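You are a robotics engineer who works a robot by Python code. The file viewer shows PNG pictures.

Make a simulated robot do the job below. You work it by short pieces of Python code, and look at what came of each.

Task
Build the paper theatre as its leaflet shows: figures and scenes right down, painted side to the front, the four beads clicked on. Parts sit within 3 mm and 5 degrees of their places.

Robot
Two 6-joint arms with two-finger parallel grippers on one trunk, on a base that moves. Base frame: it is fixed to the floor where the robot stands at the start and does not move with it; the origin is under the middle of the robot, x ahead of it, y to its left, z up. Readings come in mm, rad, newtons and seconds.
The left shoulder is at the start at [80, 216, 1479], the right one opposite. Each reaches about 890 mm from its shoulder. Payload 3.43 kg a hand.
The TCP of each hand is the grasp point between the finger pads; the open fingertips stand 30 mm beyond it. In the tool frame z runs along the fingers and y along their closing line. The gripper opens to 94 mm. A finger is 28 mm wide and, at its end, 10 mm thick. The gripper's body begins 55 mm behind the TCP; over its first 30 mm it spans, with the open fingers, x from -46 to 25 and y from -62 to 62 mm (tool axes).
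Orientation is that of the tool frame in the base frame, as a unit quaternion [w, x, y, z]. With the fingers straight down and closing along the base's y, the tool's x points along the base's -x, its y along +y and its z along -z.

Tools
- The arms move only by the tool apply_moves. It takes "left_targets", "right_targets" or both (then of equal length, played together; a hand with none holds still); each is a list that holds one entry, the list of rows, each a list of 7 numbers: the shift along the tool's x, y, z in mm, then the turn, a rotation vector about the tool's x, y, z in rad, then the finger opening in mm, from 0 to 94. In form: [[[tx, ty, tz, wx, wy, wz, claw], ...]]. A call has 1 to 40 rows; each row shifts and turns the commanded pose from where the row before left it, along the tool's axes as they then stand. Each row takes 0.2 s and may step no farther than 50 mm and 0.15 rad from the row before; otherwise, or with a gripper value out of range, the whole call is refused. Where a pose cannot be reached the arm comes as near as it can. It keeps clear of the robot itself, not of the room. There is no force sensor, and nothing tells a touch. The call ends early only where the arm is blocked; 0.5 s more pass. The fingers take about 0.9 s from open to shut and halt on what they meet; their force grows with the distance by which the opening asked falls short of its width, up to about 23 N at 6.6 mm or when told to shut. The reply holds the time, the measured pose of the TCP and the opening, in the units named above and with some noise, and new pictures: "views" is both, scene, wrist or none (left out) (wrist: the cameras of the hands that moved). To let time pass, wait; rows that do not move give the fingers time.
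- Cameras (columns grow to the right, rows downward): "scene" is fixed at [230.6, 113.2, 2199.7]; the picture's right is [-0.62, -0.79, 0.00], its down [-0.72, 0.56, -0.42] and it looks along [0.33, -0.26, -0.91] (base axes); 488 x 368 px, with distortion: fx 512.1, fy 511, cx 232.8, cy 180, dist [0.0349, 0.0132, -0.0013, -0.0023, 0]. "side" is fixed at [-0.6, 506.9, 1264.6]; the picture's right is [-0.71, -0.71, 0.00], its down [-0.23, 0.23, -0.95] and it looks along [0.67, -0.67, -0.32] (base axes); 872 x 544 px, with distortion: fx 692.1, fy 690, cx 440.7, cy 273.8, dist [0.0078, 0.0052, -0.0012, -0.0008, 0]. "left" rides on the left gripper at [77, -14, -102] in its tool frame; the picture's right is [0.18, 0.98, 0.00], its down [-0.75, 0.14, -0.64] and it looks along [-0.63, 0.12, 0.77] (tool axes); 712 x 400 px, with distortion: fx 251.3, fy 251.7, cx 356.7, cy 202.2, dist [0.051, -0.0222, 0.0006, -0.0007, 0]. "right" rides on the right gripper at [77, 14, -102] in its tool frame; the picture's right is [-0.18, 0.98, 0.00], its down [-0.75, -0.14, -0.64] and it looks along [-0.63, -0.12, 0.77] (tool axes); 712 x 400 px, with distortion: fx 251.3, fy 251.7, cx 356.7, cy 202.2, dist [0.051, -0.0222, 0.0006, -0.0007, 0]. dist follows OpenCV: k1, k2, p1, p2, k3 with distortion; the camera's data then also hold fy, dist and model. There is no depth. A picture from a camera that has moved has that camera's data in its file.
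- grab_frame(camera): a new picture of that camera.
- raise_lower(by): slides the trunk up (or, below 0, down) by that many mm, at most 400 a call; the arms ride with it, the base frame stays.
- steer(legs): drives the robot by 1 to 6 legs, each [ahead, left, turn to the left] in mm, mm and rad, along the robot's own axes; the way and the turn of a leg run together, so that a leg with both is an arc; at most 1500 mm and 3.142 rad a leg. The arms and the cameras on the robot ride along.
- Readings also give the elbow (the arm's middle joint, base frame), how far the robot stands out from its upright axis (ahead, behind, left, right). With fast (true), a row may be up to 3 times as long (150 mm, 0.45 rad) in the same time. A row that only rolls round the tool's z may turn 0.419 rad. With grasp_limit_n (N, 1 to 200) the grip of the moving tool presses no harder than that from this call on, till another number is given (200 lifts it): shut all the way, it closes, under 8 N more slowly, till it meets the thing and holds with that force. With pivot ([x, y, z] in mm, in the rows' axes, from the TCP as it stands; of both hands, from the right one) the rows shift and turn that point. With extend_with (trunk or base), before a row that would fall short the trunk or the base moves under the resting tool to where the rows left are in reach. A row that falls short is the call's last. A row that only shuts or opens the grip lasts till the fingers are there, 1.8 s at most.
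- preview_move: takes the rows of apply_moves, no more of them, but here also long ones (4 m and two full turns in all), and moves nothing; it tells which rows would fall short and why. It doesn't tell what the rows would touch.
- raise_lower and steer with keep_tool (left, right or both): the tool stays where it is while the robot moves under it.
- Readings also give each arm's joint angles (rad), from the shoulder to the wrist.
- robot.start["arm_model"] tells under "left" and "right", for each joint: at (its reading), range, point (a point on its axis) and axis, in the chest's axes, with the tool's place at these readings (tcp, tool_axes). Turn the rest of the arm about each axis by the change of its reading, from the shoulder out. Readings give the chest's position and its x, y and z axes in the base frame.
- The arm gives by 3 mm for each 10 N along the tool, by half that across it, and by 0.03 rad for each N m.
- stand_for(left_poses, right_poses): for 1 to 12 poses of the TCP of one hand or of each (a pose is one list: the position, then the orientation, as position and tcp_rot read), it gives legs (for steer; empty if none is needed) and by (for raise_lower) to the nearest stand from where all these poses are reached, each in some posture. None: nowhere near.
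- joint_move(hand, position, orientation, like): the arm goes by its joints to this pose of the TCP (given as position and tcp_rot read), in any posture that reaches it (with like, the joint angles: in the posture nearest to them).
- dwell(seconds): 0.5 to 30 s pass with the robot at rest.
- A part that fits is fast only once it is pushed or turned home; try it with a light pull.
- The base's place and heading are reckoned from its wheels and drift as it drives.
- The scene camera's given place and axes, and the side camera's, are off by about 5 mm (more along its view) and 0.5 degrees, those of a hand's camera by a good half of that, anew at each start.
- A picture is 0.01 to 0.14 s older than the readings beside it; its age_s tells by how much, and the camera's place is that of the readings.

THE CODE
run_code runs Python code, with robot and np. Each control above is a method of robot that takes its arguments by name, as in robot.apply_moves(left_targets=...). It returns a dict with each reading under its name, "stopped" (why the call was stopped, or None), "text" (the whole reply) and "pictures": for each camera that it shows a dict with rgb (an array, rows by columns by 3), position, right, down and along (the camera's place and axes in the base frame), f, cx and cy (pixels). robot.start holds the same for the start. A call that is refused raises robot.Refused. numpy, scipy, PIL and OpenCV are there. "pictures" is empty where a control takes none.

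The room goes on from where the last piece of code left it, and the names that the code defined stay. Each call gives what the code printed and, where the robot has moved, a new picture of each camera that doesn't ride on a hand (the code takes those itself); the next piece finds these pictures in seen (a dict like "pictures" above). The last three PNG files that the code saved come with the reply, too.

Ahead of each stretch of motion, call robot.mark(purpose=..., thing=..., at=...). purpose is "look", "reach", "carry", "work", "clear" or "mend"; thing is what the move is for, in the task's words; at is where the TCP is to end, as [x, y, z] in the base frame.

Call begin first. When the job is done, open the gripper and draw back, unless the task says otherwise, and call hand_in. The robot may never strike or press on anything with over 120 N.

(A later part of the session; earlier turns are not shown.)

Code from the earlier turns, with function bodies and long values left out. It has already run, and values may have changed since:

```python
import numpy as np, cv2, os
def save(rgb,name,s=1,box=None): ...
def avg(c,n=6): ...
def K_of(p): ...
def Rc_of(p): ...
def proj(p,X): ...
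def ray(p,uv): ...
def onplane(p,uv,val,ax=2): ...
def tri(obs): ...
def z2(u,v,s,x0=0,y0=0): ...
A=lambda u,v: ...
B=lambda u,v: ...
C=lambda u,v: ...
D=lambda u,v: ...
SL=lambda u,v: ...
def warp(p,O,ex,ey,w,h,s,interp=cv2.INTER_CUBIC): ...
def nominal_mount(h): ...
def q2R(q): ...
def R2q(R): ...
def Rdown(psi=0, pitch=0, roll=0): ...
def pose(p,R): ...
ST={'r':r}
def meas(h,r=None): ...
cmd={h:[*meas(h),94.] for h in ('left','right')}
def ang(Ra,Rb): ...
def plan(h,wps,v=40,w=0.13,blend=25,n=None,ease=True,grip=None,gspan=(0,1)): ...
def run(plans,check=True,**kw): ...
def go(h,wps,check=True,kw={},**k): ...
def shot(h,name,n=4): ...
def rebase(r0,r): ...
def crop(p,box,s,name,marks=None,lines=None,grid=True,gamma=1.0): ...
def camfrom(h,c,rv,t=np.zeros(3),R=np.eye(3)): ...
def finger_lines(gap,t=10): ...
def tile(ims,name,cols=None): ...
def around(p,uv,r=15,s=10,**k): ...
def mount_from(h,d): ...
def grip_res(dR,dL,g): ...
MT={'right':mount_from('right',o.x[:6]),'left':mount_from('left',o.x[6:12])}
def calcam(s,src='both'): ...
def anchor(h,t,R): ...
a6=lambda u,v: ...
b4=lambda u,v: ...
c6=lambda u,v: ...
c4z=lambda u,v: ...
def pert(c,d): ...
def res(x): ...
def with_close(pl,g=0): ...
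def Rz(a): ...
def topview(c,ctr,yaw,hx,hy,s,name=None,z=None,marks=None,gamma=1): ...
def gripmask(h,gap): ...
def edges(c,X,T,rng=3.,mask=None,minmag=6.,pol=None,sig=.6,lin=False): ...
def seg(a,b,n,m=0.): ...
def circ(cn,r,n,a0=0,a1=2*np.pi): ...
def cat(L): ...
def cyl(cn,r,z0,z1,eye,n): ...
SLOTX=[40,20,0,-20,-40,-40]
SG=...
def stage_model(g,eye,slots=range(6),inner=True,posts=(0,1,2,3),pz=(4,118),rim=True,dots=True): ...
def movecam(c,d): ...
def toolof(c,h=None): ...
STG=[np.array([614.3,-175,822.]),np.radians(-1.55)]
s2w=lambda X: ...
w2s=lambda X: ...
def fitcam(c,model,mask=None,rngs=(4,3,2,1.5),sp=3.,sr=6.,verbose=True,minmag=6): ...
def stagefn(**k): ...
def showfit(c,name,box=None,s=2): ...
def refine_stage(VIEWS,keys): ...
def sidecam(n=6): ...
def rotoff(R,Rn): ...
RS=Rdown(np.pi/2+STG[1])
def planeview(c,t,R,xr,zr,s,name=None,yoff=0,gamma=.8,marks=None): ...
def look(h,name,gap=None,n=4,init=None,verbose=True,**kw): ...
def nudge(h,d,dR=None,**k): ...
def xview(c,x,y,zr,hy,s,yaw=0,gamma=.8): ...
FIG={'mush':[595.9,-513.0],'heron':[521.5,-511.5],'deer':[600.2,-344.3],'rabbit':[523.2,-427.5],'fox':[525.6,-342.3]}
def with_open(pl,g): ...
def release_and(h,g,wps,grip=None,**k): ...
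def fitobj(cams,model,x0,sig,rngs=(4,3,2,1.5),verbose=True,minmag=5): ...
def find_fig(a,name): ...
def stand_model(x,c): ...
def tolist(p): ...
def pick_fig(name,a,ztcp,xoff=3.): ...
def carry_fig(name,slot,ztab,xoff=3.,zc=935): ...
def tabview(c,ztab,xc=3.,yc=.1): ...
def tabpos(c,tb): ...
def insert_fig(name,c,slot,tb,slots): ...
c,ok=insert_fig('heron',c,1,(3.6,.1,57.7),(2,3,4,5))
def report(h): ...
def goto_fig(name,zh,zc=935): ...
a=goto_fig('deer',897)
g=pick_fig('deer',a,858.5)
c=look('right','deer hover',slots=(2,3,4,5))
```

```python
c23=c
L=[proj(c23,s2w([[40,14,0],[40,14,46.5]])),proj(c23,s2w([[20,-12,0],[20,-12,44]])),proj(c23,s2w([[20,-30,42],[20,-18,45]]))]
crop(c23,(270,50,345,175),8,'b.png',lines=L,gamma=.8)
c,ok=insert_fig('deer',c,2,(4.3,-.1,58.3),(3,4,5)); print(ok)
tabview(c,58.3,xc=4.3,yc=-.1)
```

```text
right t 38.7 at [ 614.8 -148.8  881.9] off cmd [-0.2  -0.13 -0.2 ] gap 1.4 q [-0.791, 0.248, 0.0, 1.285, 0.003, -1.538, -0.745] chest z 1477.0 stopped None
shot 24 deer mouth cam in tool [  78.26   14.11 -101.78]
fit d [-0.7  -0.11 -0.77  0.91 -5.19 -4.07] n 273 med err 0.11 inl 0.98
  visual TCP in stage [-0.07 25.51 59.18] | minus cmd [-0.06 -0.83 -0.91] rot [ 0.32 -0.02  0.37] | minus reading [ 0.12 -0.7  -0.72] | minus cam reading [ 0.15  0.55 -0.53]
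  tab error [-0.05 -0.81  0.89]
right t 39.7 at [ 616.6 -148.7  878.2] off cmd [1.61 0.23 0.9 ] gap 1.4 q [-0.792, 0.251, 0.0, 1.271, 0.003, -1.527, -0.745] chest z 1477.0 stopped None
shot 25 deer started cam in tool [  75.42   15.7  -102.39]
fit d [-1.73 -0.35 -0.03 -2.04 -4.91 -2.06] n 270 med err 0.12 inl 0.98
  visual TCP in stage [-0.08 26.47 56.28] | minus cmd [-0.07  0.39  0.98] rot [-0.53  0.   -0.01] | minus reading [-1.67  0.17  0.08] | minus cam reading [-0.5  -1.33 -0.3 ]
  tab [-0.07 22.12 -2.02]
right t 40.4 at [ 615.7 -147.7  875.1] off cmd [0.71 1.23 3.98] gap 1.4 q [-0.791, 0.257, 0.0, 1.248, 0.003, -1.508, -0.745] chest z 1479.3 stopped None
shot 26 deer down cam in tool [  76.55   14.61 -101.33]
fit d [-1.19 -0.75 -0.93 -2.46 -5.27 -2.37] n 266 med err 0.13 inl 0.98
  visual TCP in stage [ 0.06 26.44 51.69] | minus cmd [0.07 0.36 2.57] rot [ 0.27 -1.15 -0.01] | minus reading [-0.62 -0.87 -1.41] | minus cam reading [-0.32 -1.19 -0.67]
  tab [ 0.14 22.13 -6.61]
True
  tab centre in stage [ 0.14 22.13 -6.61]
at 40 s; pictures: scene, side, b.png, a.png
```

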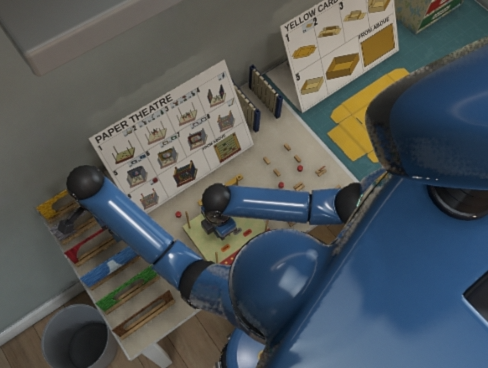

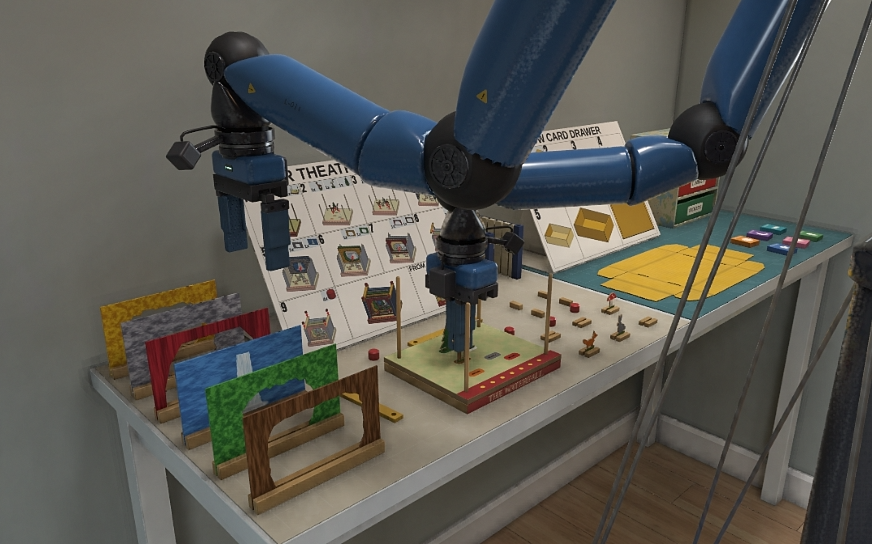

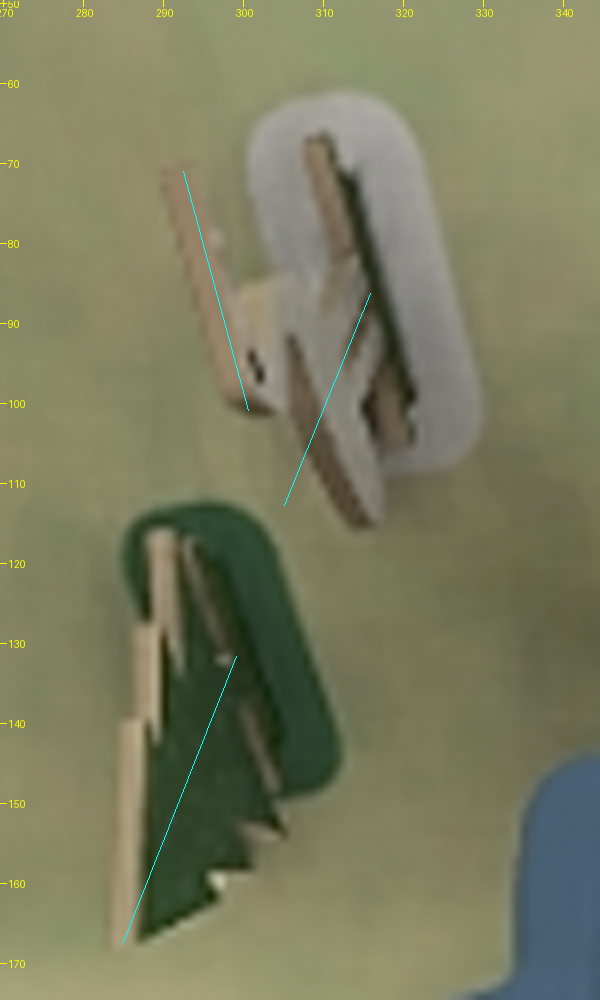

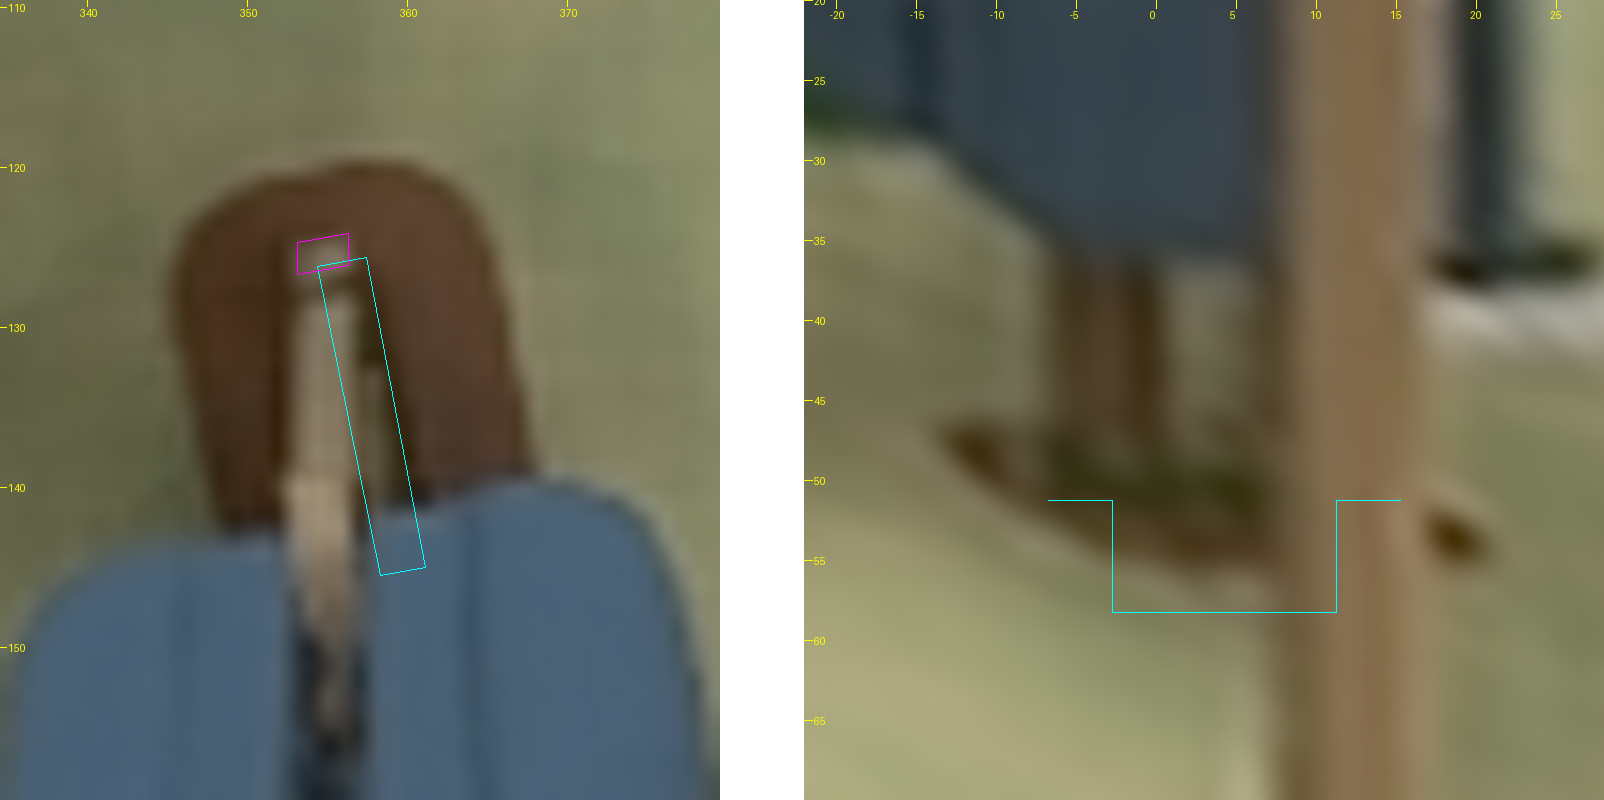

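```python
a=goto_fig('rabbit',887)
g=pick_fig('rabbit',a,849)
crop(g,(335,110,385,185),12,'b.png',gamma=.7)
assert 0.3<g['gap']<3
carry_fig('rabbit',3,49)
c=look('right','rabbit hover',slots=(3,4,5)); tabview(c,48.7,xc=3.5)
save(c['rgb'],'c.png',2)
```

```text
right t 43.7 at [ 525.5 -425.1  888. ] off cmd [ 2.3 -0.6  1. ] gap 19.9 q [-0.168, -0.375, 0.0, 1.955, 0.007, -1.581, -1.375] chest z 1478.3 stopped None
shot 27 above rabbit cam in tool [  77.13   15.69 -101.68]
obj [ 523.54 -427.31   -1.53    9.6    15.15] n 40 med 0.12 inl 0.88
right t 45.5 at [ 522.3 -422.8  847.8] off cmd [-1.32  1.52 -1.2 ] gap 1.3 q [-0.183, -0.36, 0.0, 1.817, -0.002, -1.456, -1.351] chest z 1478.0 stopped None
shot 28 rabbit gripped cam in tool [  77.39   13.06 -102.11]
  grasp pose [ 522.92 -422.93  847.94]
right t 48.2 at [ 594.9 -190.9  876.9] off cmd [ 0.85  0.56 -1.1 ] gap 1.3 q [-0.757, 0.113, 0.0, 1.45, -0.002, -1.562, -0.777] chest z 1478.0 stopped None
shot 29 rabbit hover cam in tool [  77.62   15.43 -102.71]
fit d [-1.08 -0.04 -0.39 -3.67 -3.09 -0.96] n 286 med err 0.09 inl 0.98
  visual TCP in stage [-20.39 -17.03  54.73] | minus cmd [-0.59 -0.03 -1.27] rot [-3.83 -4.58 -7.46] | minus reading [-1.44 -0.57 -0.17] | minus cam reading [ 0.05 -0.27 -1.08]
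  tab centre in stage [-20.29 -20.71   6.04]
at 48 s; pictures: scene, side, b.png, a.png, c.png
```

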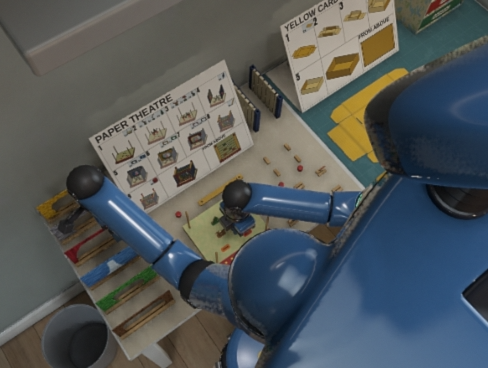

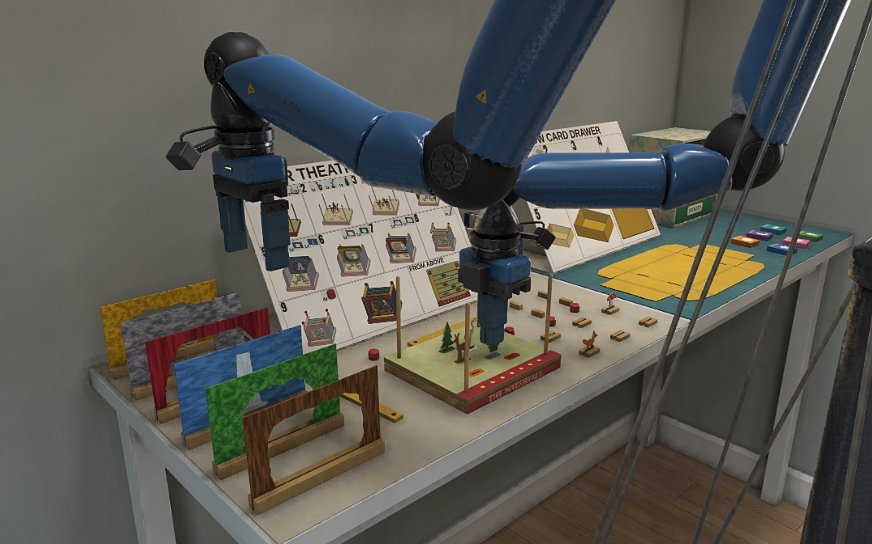

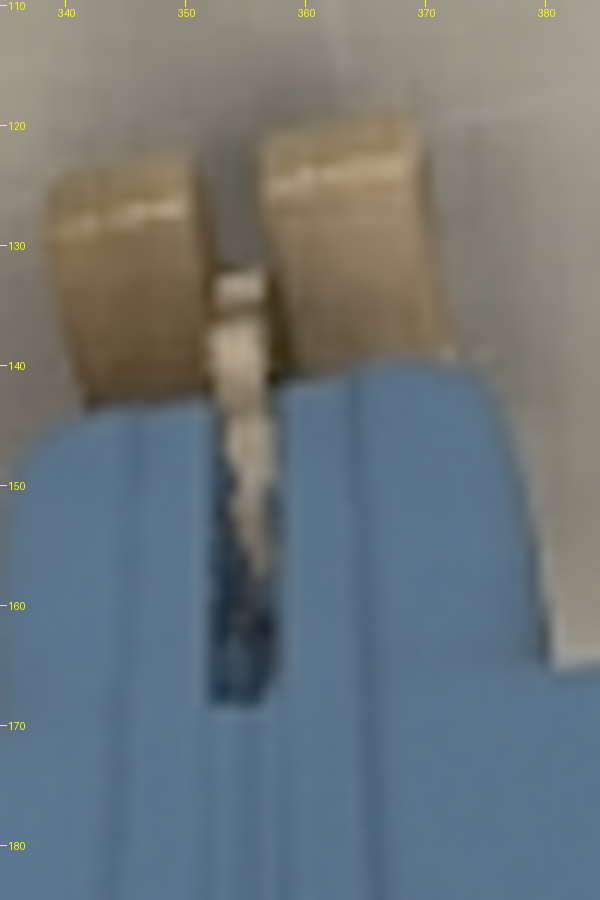

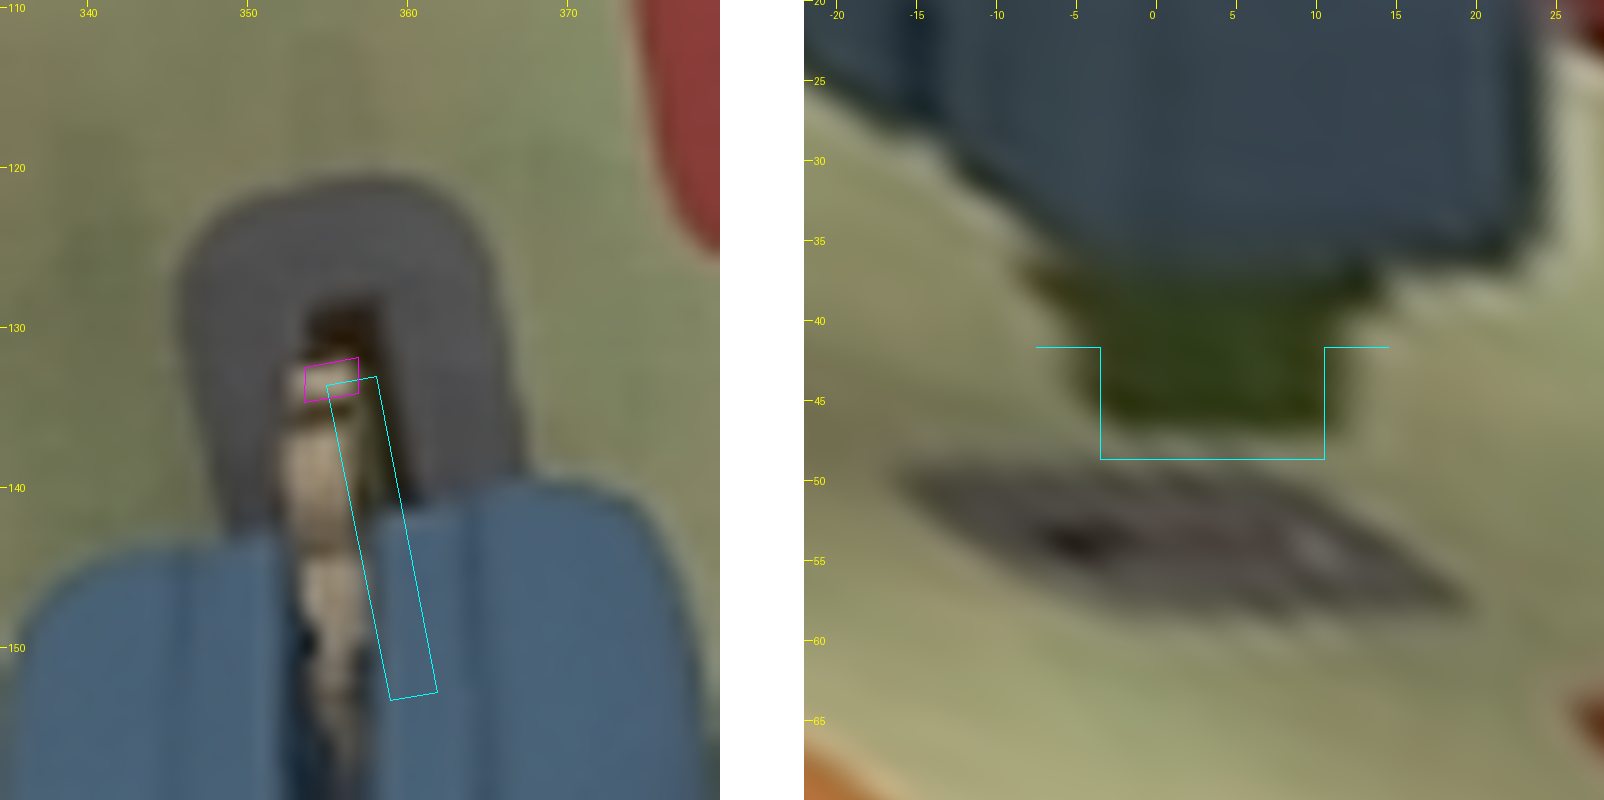

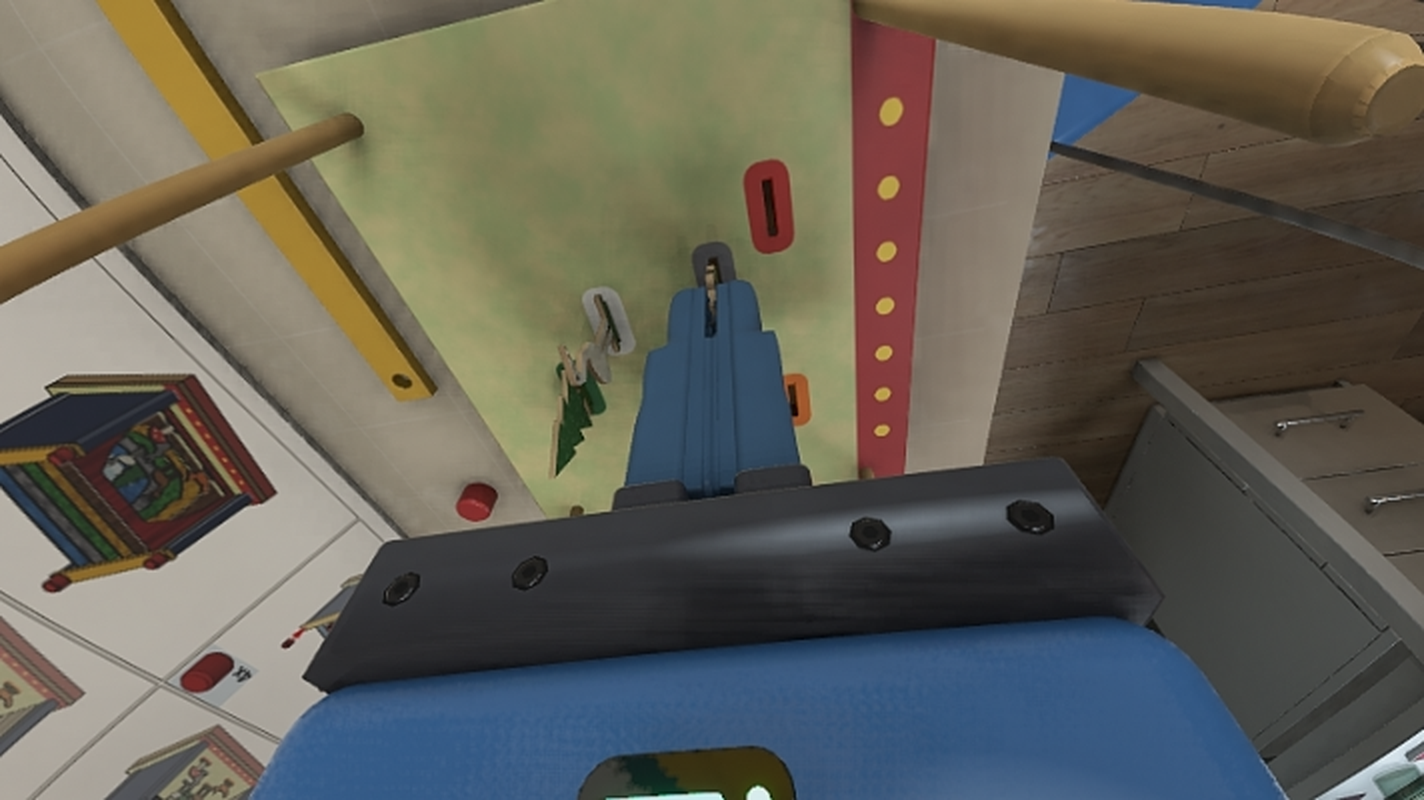

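```python
c,ok=insert_fig('rabbit',c,3,(4.3,-.15,47.1),(4,5)); print(ok)
tabview(c,47.1,xc=4.3,yc=-.15); os.replace('a.png','b.png')
assert ok
a=goto_fig('mush',882)
FIG['mushroom']=FIG['mush']
g=pick_fig('mushroom',a,849)
assert 0.3<g['gap']<3
carry_fig('mushroom',4,48.5)
c=look('right','mushroom hover',slots=(4,5)); tabview(c,48,xc=3.5)
save(c['rgb'],'c.png',2)
```

```text
right t 49.0 at [ 594.  -190.4  872.1] off cmd [ 0.45 -0.43  1.22] gap 1.3 q [-0.761, 0.117, 0.0, 1.424, -0.002, -1.541, -0.773] chest z 1478.0 stopped None
shot 30 rabbit mouth cam in tool [  76.62   14.41 -100.88]
fit d [-0.9   0.51 -0.99 -1.67 -2.7  -1.03] n 260 med err 0.10 inl 0.99
  visual TCP in stage [-20.57 -15.29  48.58] | minus cmd [-0.24  0.23 -0.3 ] rot [0.64 0.58 0.47] | minus reading [-0.68  0.67 -1.52] | minus cam reading [-0.41 -0.02 -0.64]
  tab error [-0.26  0.26  1.5 ]
right t 50.0 at [ 594.2 -189.9  866.6] off cmd [0.62 0.02 0.51] gap 1.3 q [-0.759, 0.122, 0.0, 1.401, -0.002, -1.524, -0.775] chest z 1477.9 stopped None
shot 31 rabbit started cam in tool [  77.07   14.44 -100.47]
fit d [-0.33  0.1  -1.01 -3.1  -4.1  -2.08] n 257 med err 0.10 inl 0.99
  visual TCP in stage [-19.71 -15.62  42.71] | minus cmd [ 0.6  -0.15 -1.38] rot [-0.68  0.58 -0.37] | minus reading [-0.03 -0.18 -1.89] | minus cam reading [ 0.51 -0.3  -0.48]
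  tab [-19.43 -20.1   -4.37]
right t 50.6 at [ 595.3 -189.7  863.7] off cmd [1.72 0.22 1.44] gap 1.3 q [-0.759, 0.124, 0.0, 1.391, -0.002, -1.513, -0.775] chest z 1478.0 stopped None
shot 32 rabbit down cam in tool [  77.34   14.99 -100.68]
fit d [-1.14  0.34 -0.99 -1.97 -3.84 -1.54] n 253 med err 0.11 inl 0.98
  visual TCP in stage [-19.77 -15.12  40.07] | minus cmd [ 0.54  0.36 -0.19] rot [-0.23 -0.34 -0.24] | minus reading [-1.17  0.12 -1.63] | minus cam reading [-0.1   0.11 -0.54]
  tab [-19.44 -19.58  -7.01]
True
  tab centre in stage [-19.44 -19.58  -7.01]
right t 54.3 at [ 599.4 -512.1  882.2] off cmd [ 3.5 -2.1  0.2] gap 19.8 q [0.169, -0.166, 0.0, 1.768, 0.0, -1.609, -1.714] chest z 1478.0 stopped None
shot 33 above mush cam in tool [  76.17   15.52 -102.3 ]
obj [ 596.06 -513.47   -1.1     9.06   15.32] n 36 med 0.15 inl 0.86
right t 56.0 at [ 596.4 -510.3  848.1] off cmd [ 0.26  0.18 -0.9 ] gap 1.1 q [0.162, -0.164, 0.0, 1.658, 0.0, -1.492, -1.7] chest z 1478.0 stopped None
shot 34 mushroom gripped cam in tool [  78.18   16.2  -103.08]
  grasp pose [ 595.54 -510.78  848.74]
right t 59.1 at [ 572.1 -208.9  877.4] off cmd [-1.41  2.01 -0.1 ] gap 1.1 q [-0.766, 0.033, 0.0, 1.541, -0.003, -1.573, -0.771] chest z 1478.0 stopped None
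shot 35 mushroom hover cam in tool [  77.43   14.54 -100.13]
fit d [-0.46  0.63 -0.65 -2.54 -0.77 -3.2 ] n 235 med err 0.11 inl 0.97
  visual TCP in stage [-41.6  -34.88  53.68] | minus cmd [-1.8   2.12 -1.82] rot [-4.87 -3.89 -5.05] | minus reading [-0.33  0.16 -1.72] | minus cam reading [0.05 0.49 0.06]
  tab centre in stage [-41.52 -38.6    5.7 ]
at 59 s; pictures: scene, side, b.png, a.png, c.png
```

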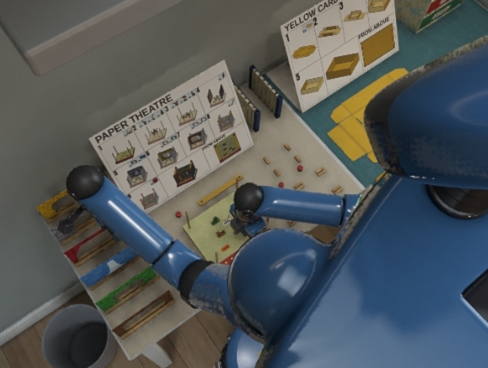

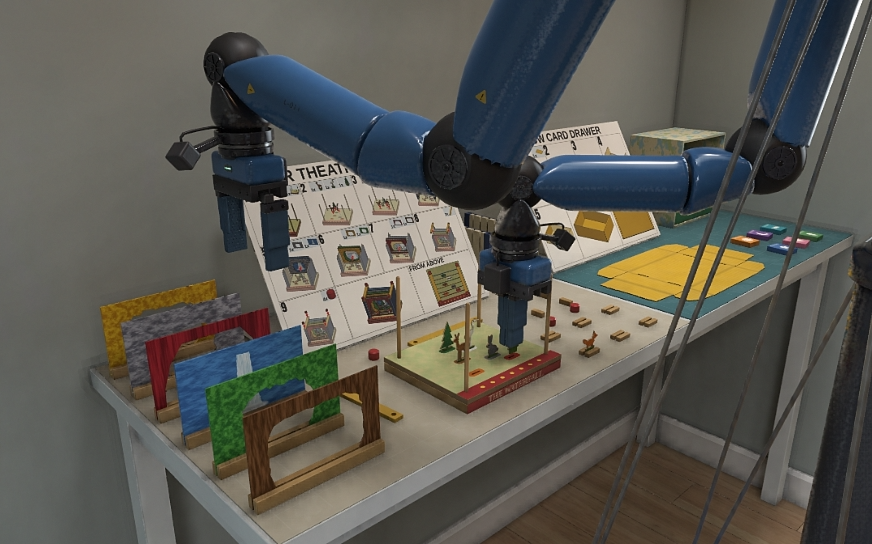

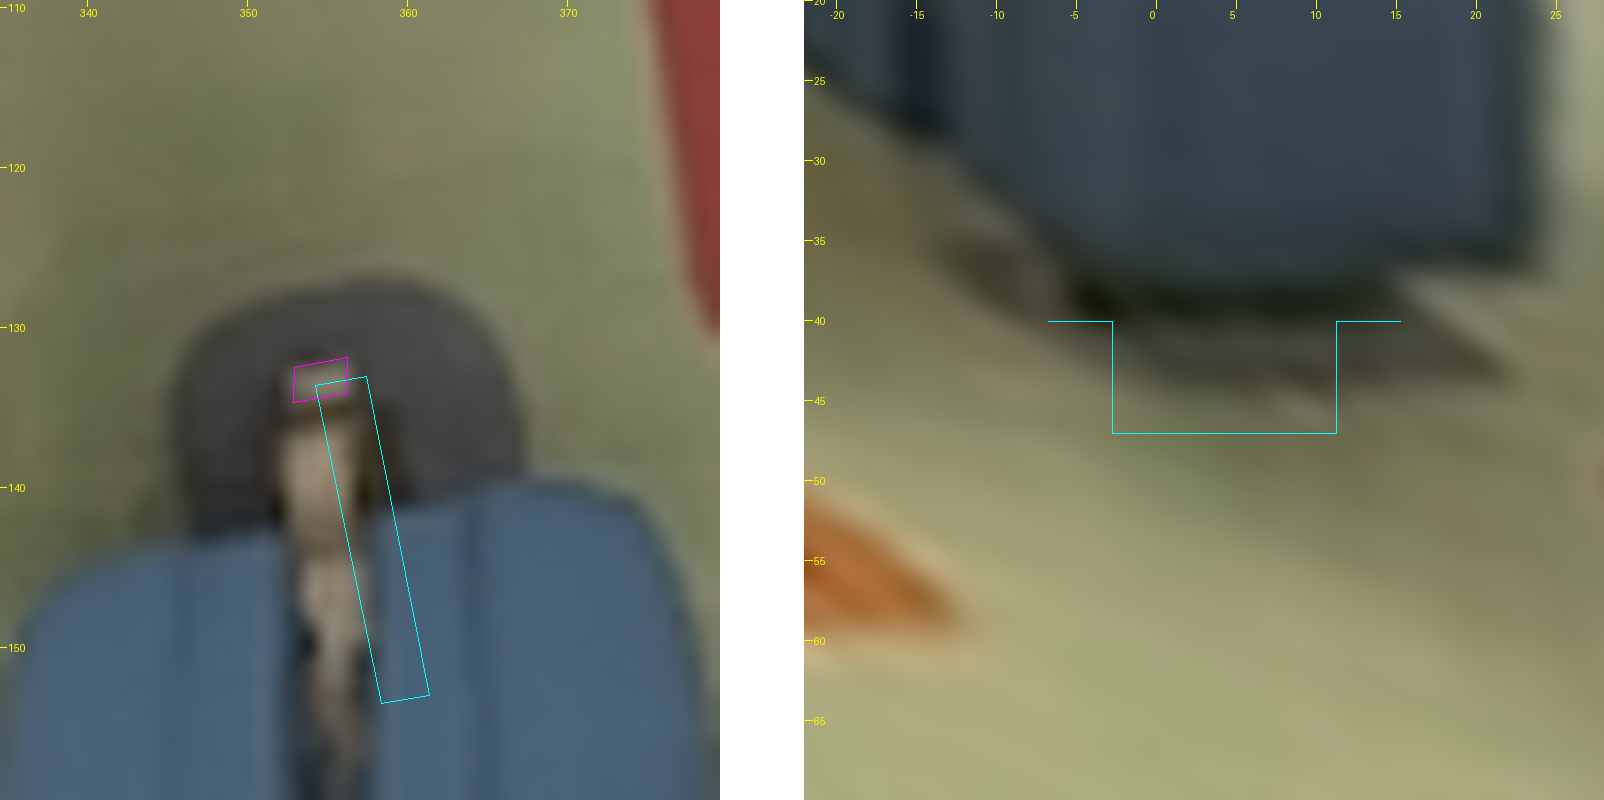

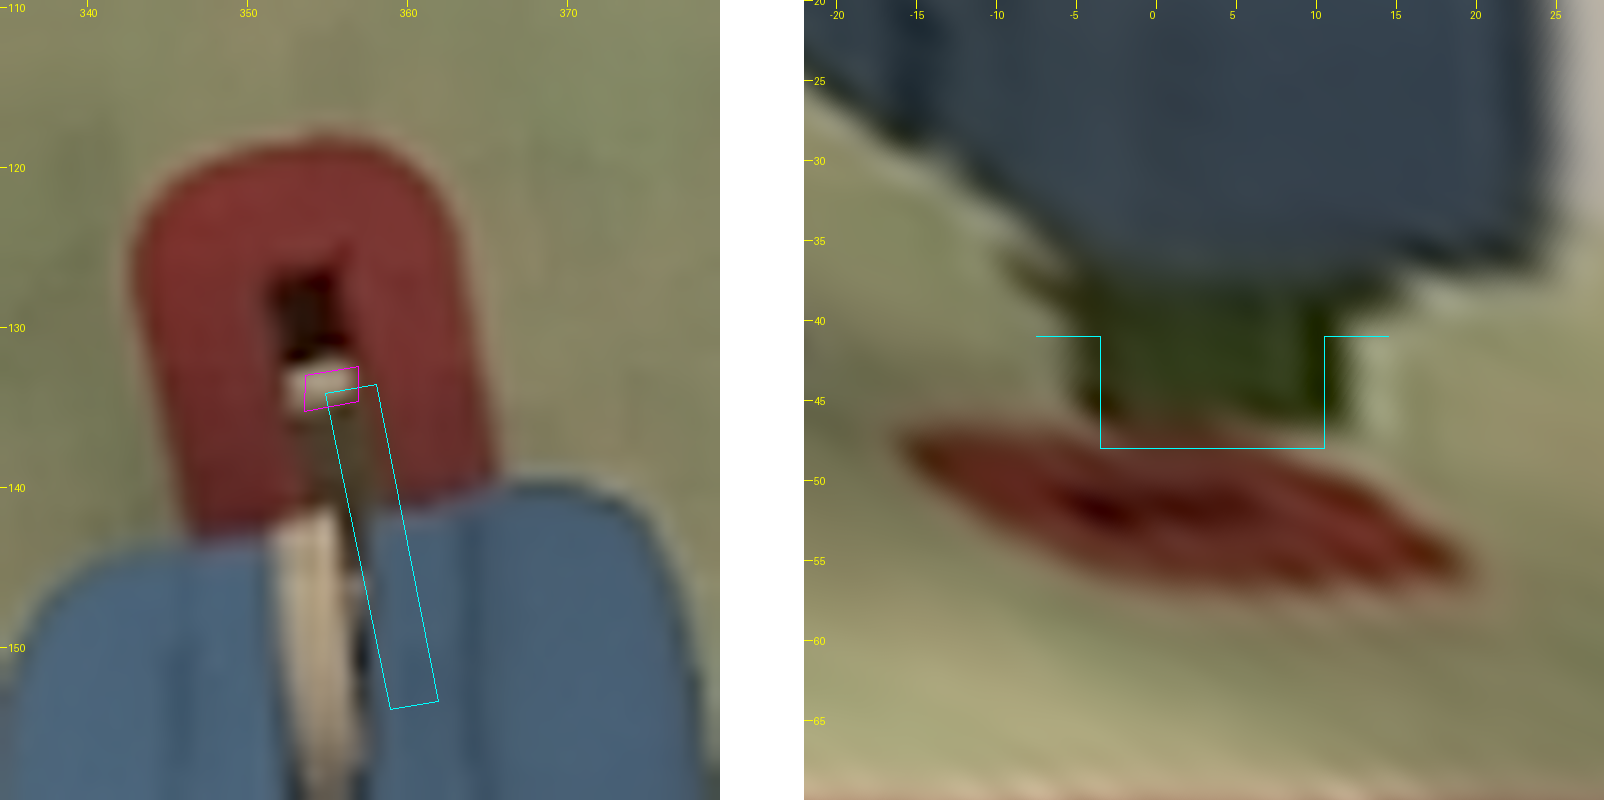

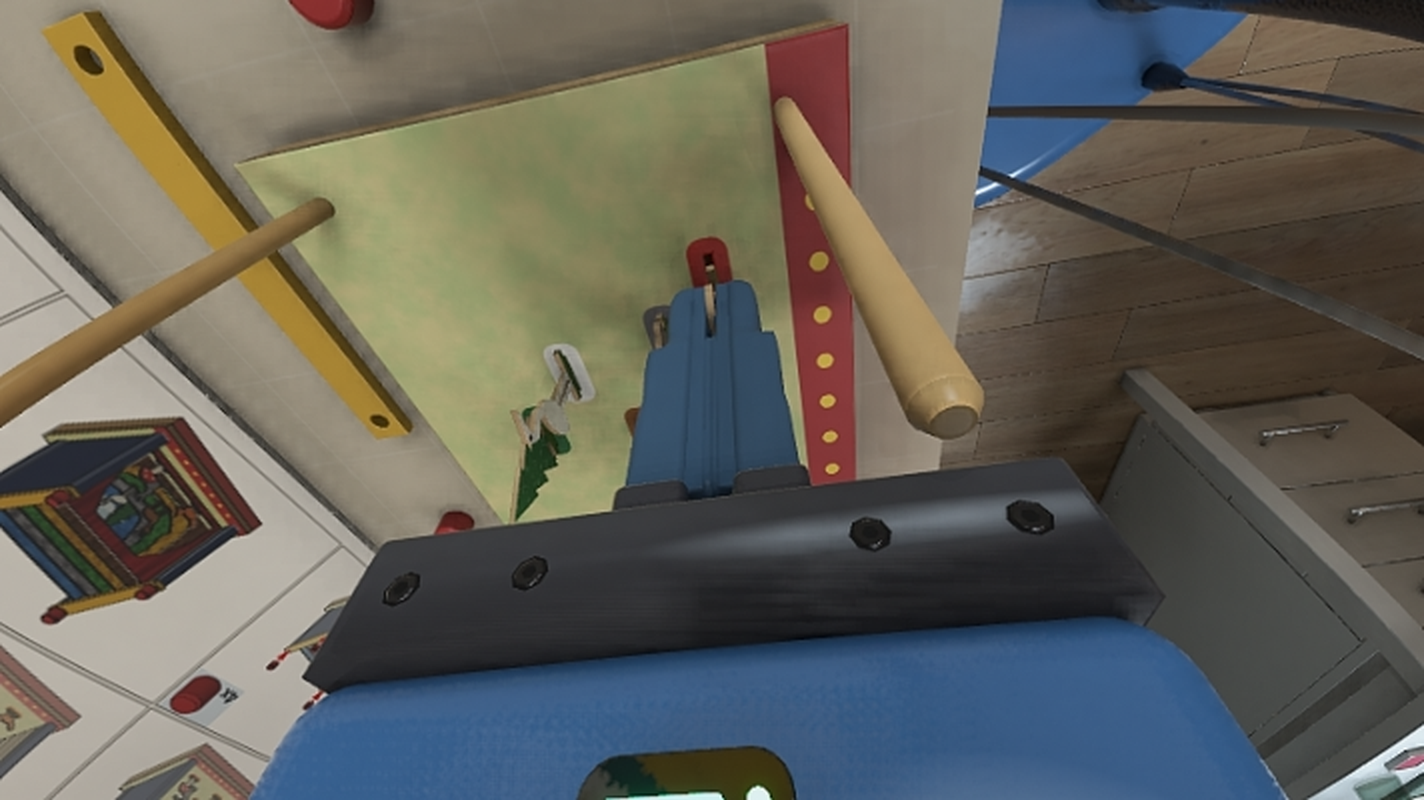

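```python
c,ok=insert_fig('mushroom',c,4,(4.5,-.15,47.0),(5,)); print(ok)
tabview(c,47.0,xc=4.5,yc=-.15)
t,R=c['tool']; sc=sidecam(6)
def toolbox(x0,x1,y0,y1,z0,z1):
    V=lambda a,b,cc:[(x0,x1)[a],(y0,y1)[b],(z0,z1)[cc]]
    return [np.array([V(0,0,k),V(1,0,k),V(1,1,k),V(0,1,k),V(0,0,k)]) for k in(0,1)]+[np.array([V(a,b,0),V(a,b,1)]) for a in(0,1) for b in(0,1)]
L=[proj(sc,t+l@R.T) for l in toolbox(-46,-25,-18,18,-100,-62)]+[(proj(sc,t+l@R.T),(255,0,255)) for l in toolbox(-25,25,-50,50,-74,-55)]
crop(sc,(465,215,590,330),9,'b.png',gamma=.55,lines=L)
```

```text
right t 59.8 at [ 574.7 -209.6  871.6] off cmd [ 1.66 -0.43  0.82] gap 1.1 q [-0.759, 0.037, 0.0, 1.522, -0.003, -1.557, -0.777] chest z 1478.0 stopped None
shot 36 mushroom mouth cam in tool [  77.     16.44 -100.75]
fit d [-0.18 -0.02 -0.08 -3.43 -0.4  -2.26] n 220 med err 0.11 inl 0.95
  visual TCP in stage [-39.62 -36.07  48.65] | minus cmd [ 0.69 -0.79 -0.13] rot [ 1.46 -0.09 -0.05] | minus reading [-0.99 -0.38 -0.95] | minus cam reading [ 1.05 -0.41  0.27]
  tab error [ 0.69 -0.73  1.67]
right t 60.3 at [ 575.  -209.2  871.9] off cmd [1.96 0.04 1.72] gap 1.1 q [-0.759, 0.04, 0.0, 1.517, -0.003, -1.555, -0.777] chest z 1478.0 stopped None
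shot 37 mushroom mouth cam in tool [  77.33   14.44 -100.43]
fit d [-0.78  0.29 -0.67 -1.57 -0.97 -2.83] n 226 med err 0.13 inl 0.97
  visual TCP in stage [-38.95 -35.3   48.37] | minus cmd [1.37 0.04 0.19] rot [-0.6  -0.06  0.12] | minus reading [-0.59 -0.04 -1.53] | minus cam reading [-0.34  0.22 -0.03]
  tab error [1.37 0.01 1.39]
NOT LINED UP
False
  tab centre in stage [-38.63 -39.99   1.39]
at 60 s; pictures: scene, side, a.png, b.png
```

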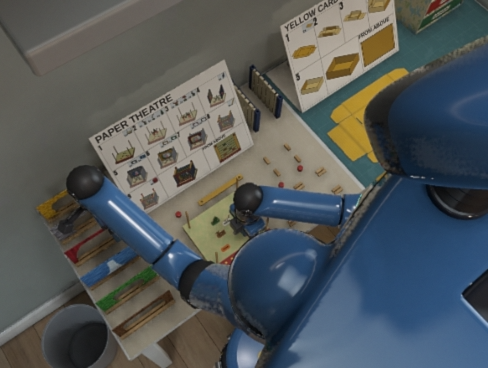

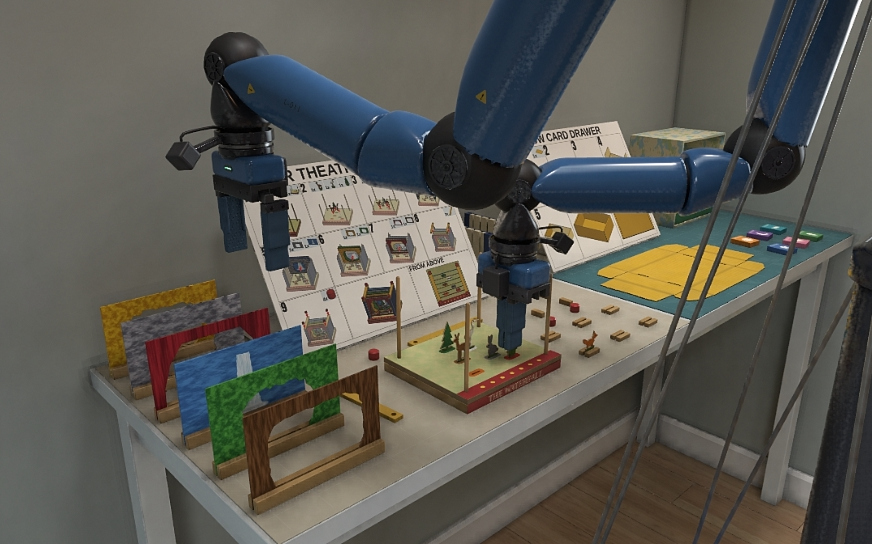

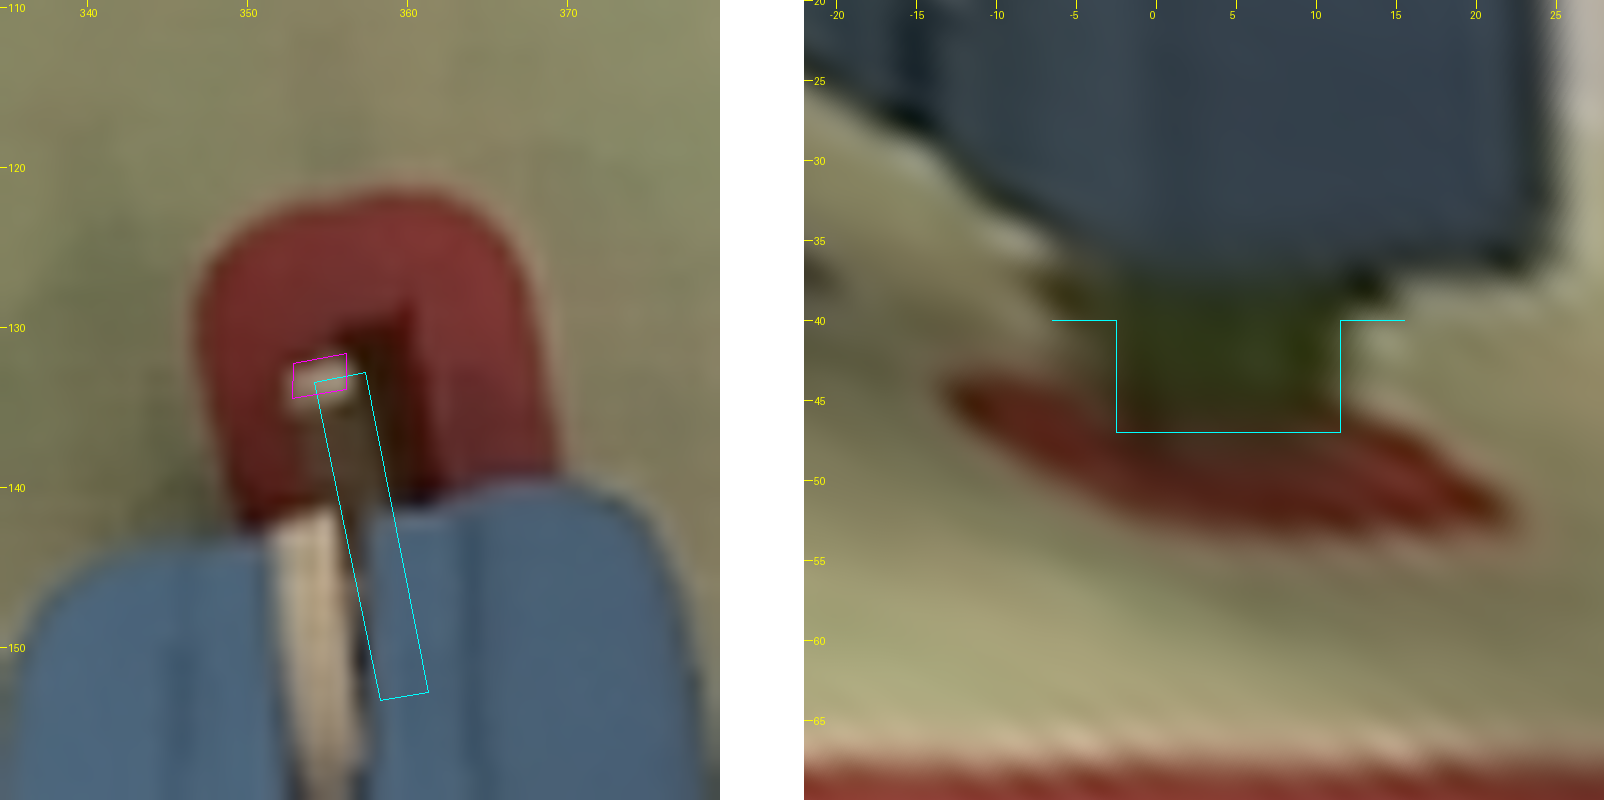

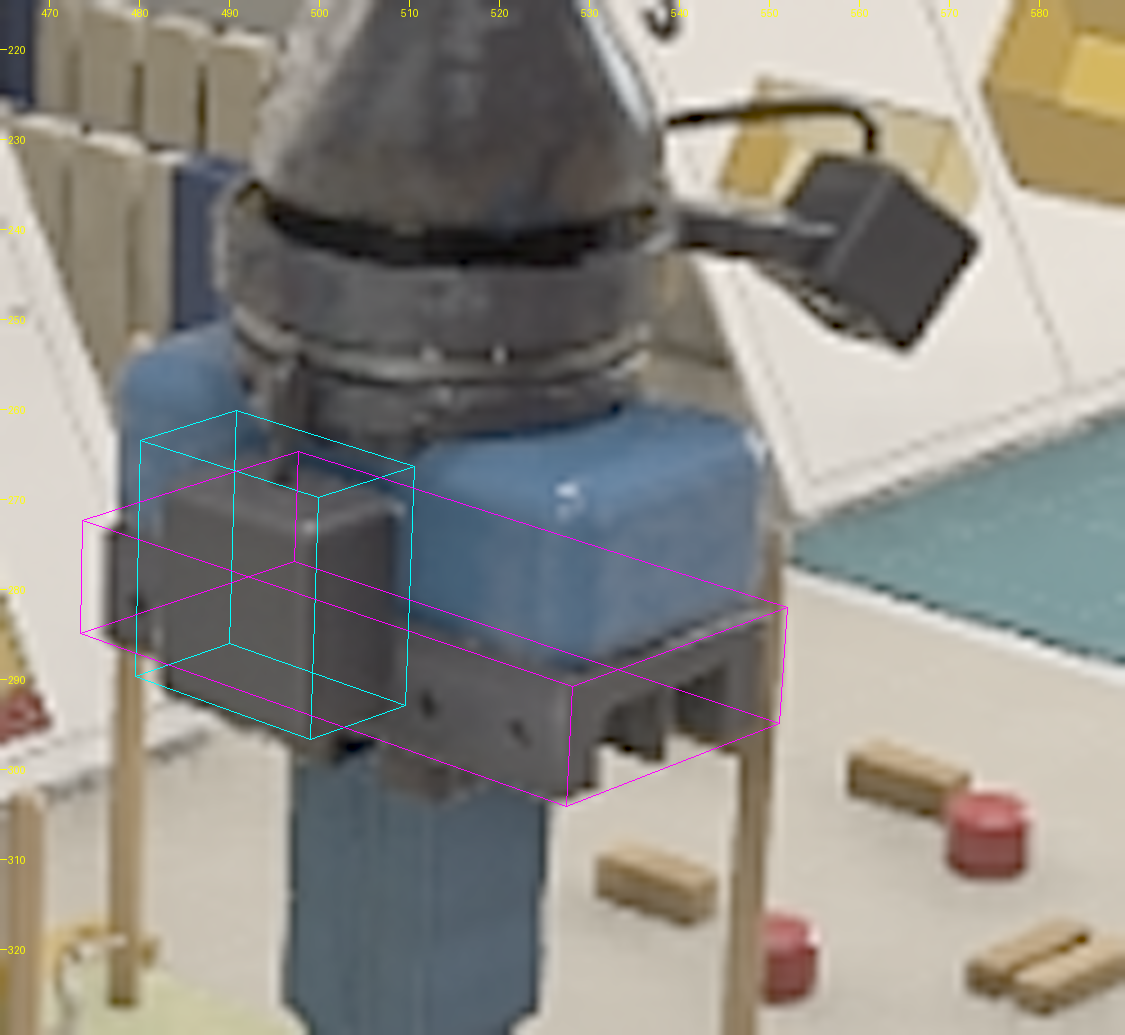

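```python
def insert2(name,c,slot,tb,slots,gain=.8):
    goal=np.array([SLOTX[slot],SG['y%d'%slot],0.]); Rs=Rz(STG[1])
    for it in range(4):
        e=goal-tabpos(c,tb); print('  tab error',-e)
        if abs(e[0])<.65 and abs(e[1])<1.2 and e[2]>-2.6: break
        if it==3: print('NOT LINED UP'); return c,False
        anchor('right',*c['tool']); g=1 if e[2]<-3 else gain
        nudge('right',[e[0]*g,e[1]*g,min(0,e[2]+(1.6 if e[2]<-3 else .9))],n=2 if e[2]<-3 else 1)
        c=look('right',name+' mouth',slots=slots,n=3)
    anchor('right',*c['tool']); p=cmd['right'][0]
    robot.mark(purpose='work',thing=name+' figure',at=tolist(p+Rs@[e[0],e[1],e[2]-7]))
    go('right',[(p+Rs@[e[0]*.7,e[1]*.7,e[2]-3.5],None)],n=2,blend=0)
    c=look('right',name+' started',slots=slots,n=3); q=tabpos(c,tb); print('  tab',q)
    if q[2]>-1.4: print('BLOCKED'); return c,False
    nudge('right',[0,0,-8.3-q[2]],n=2)
    c=look('right',name+' down',slots=slots,n=3); q=tabpos(c,tb); print('  tab',q)
    return c,q[2]<-5.8
c,ok=insert2('mushroom',c,4,(4.5,-.15,47.0),(5,)); print(ok)
tabview(c,47.0,xc=4.5,yc=-.15)
```

```text
tab error [1.37 0.01 1.39]
right t 61.0 at [ 574.  -208.6  872.2] off cmd [0.69 0.62 2.32] gap 1.1 q [-0.764, 0.037, 0.0, 1.524, -0.003, -1.557, -0.771] chest z 1478.0 stopped None
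shot 38 mushroom mouth cam in tool [  76.49   15.96 -101.25]
fit d [-1.11  0.23 -0.39 -3.04 -0.78 -2.48] n 212 med err 0.11 inl 0.97
  visual TCP in stage [-41.   -34.63  49.18] | minus cmd [-0.95  0.68  1.3 ] rot [ 0.26 -0.82  0.46] | minus reading [-1.62  0.09 -1.02] | minus cam reading [-0.06 -0.32 -0.21]
  tab error [-0.63  0.7   2.2 ]
right t 61.7 at [ 573.9 -209.   865.8] off cmd [1.09 0.01 0.32] gap 1.1 q [-0.761, 0.042, 0.0, 1.497, -0.002, -1.539, -0.777] chest z 1478.0 stopped None
shot 39 mushroom started cam in tool [  77.45   15.22 -100.88]
fit d [-0.11  0.63 -0.33 -3.69 -1.28 -3.31] n 211 med err 0.10 inl 0.97
  visual TCP in stage [-39.66 -35.02  42.72] | minus cmd [ 0.89  0.1  -0.77] rot [-2.02  2.71 -0.77] | minus reading [-0.19  0.06 -1.08] | minus cam reading [ 0.74  0.35 -0.11]
  tab [-39.42 -39.79  -4.26]
right t 62.3 at [ 574.9 -209.8  862.8] off cmd [ 2.09 -0.79  1.36] gap 1.1 q [-0.757, 0.045, 0.0, 1.482, 0.0, -1.529, -0.778] chest z 1479.5 stopped None
shot 40 mushroom down cam in tool [  77.67   16.01 -101.58]
fit d [-0.42  0.91 -0.8  -2.14  0.16 -2.49] n 211 med err 0.09 inl 0.95
  visual TCP in stage [-39.54 -35.48  39.7 ] | minus cmd [ 1.02 -0.36  0.26] rot [-0.51  4.18 -0.39] | minus reading [-1.08  0.4  -1.1 ] | minus cam reading [ 0.59  0.91 -0.82]
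  tab [-39.37 -40.18  -7.28]
True
  tab centre in stage [-39.37 -40.18  -7.28]
at 62 s; pictures: scene, side, a.png
```

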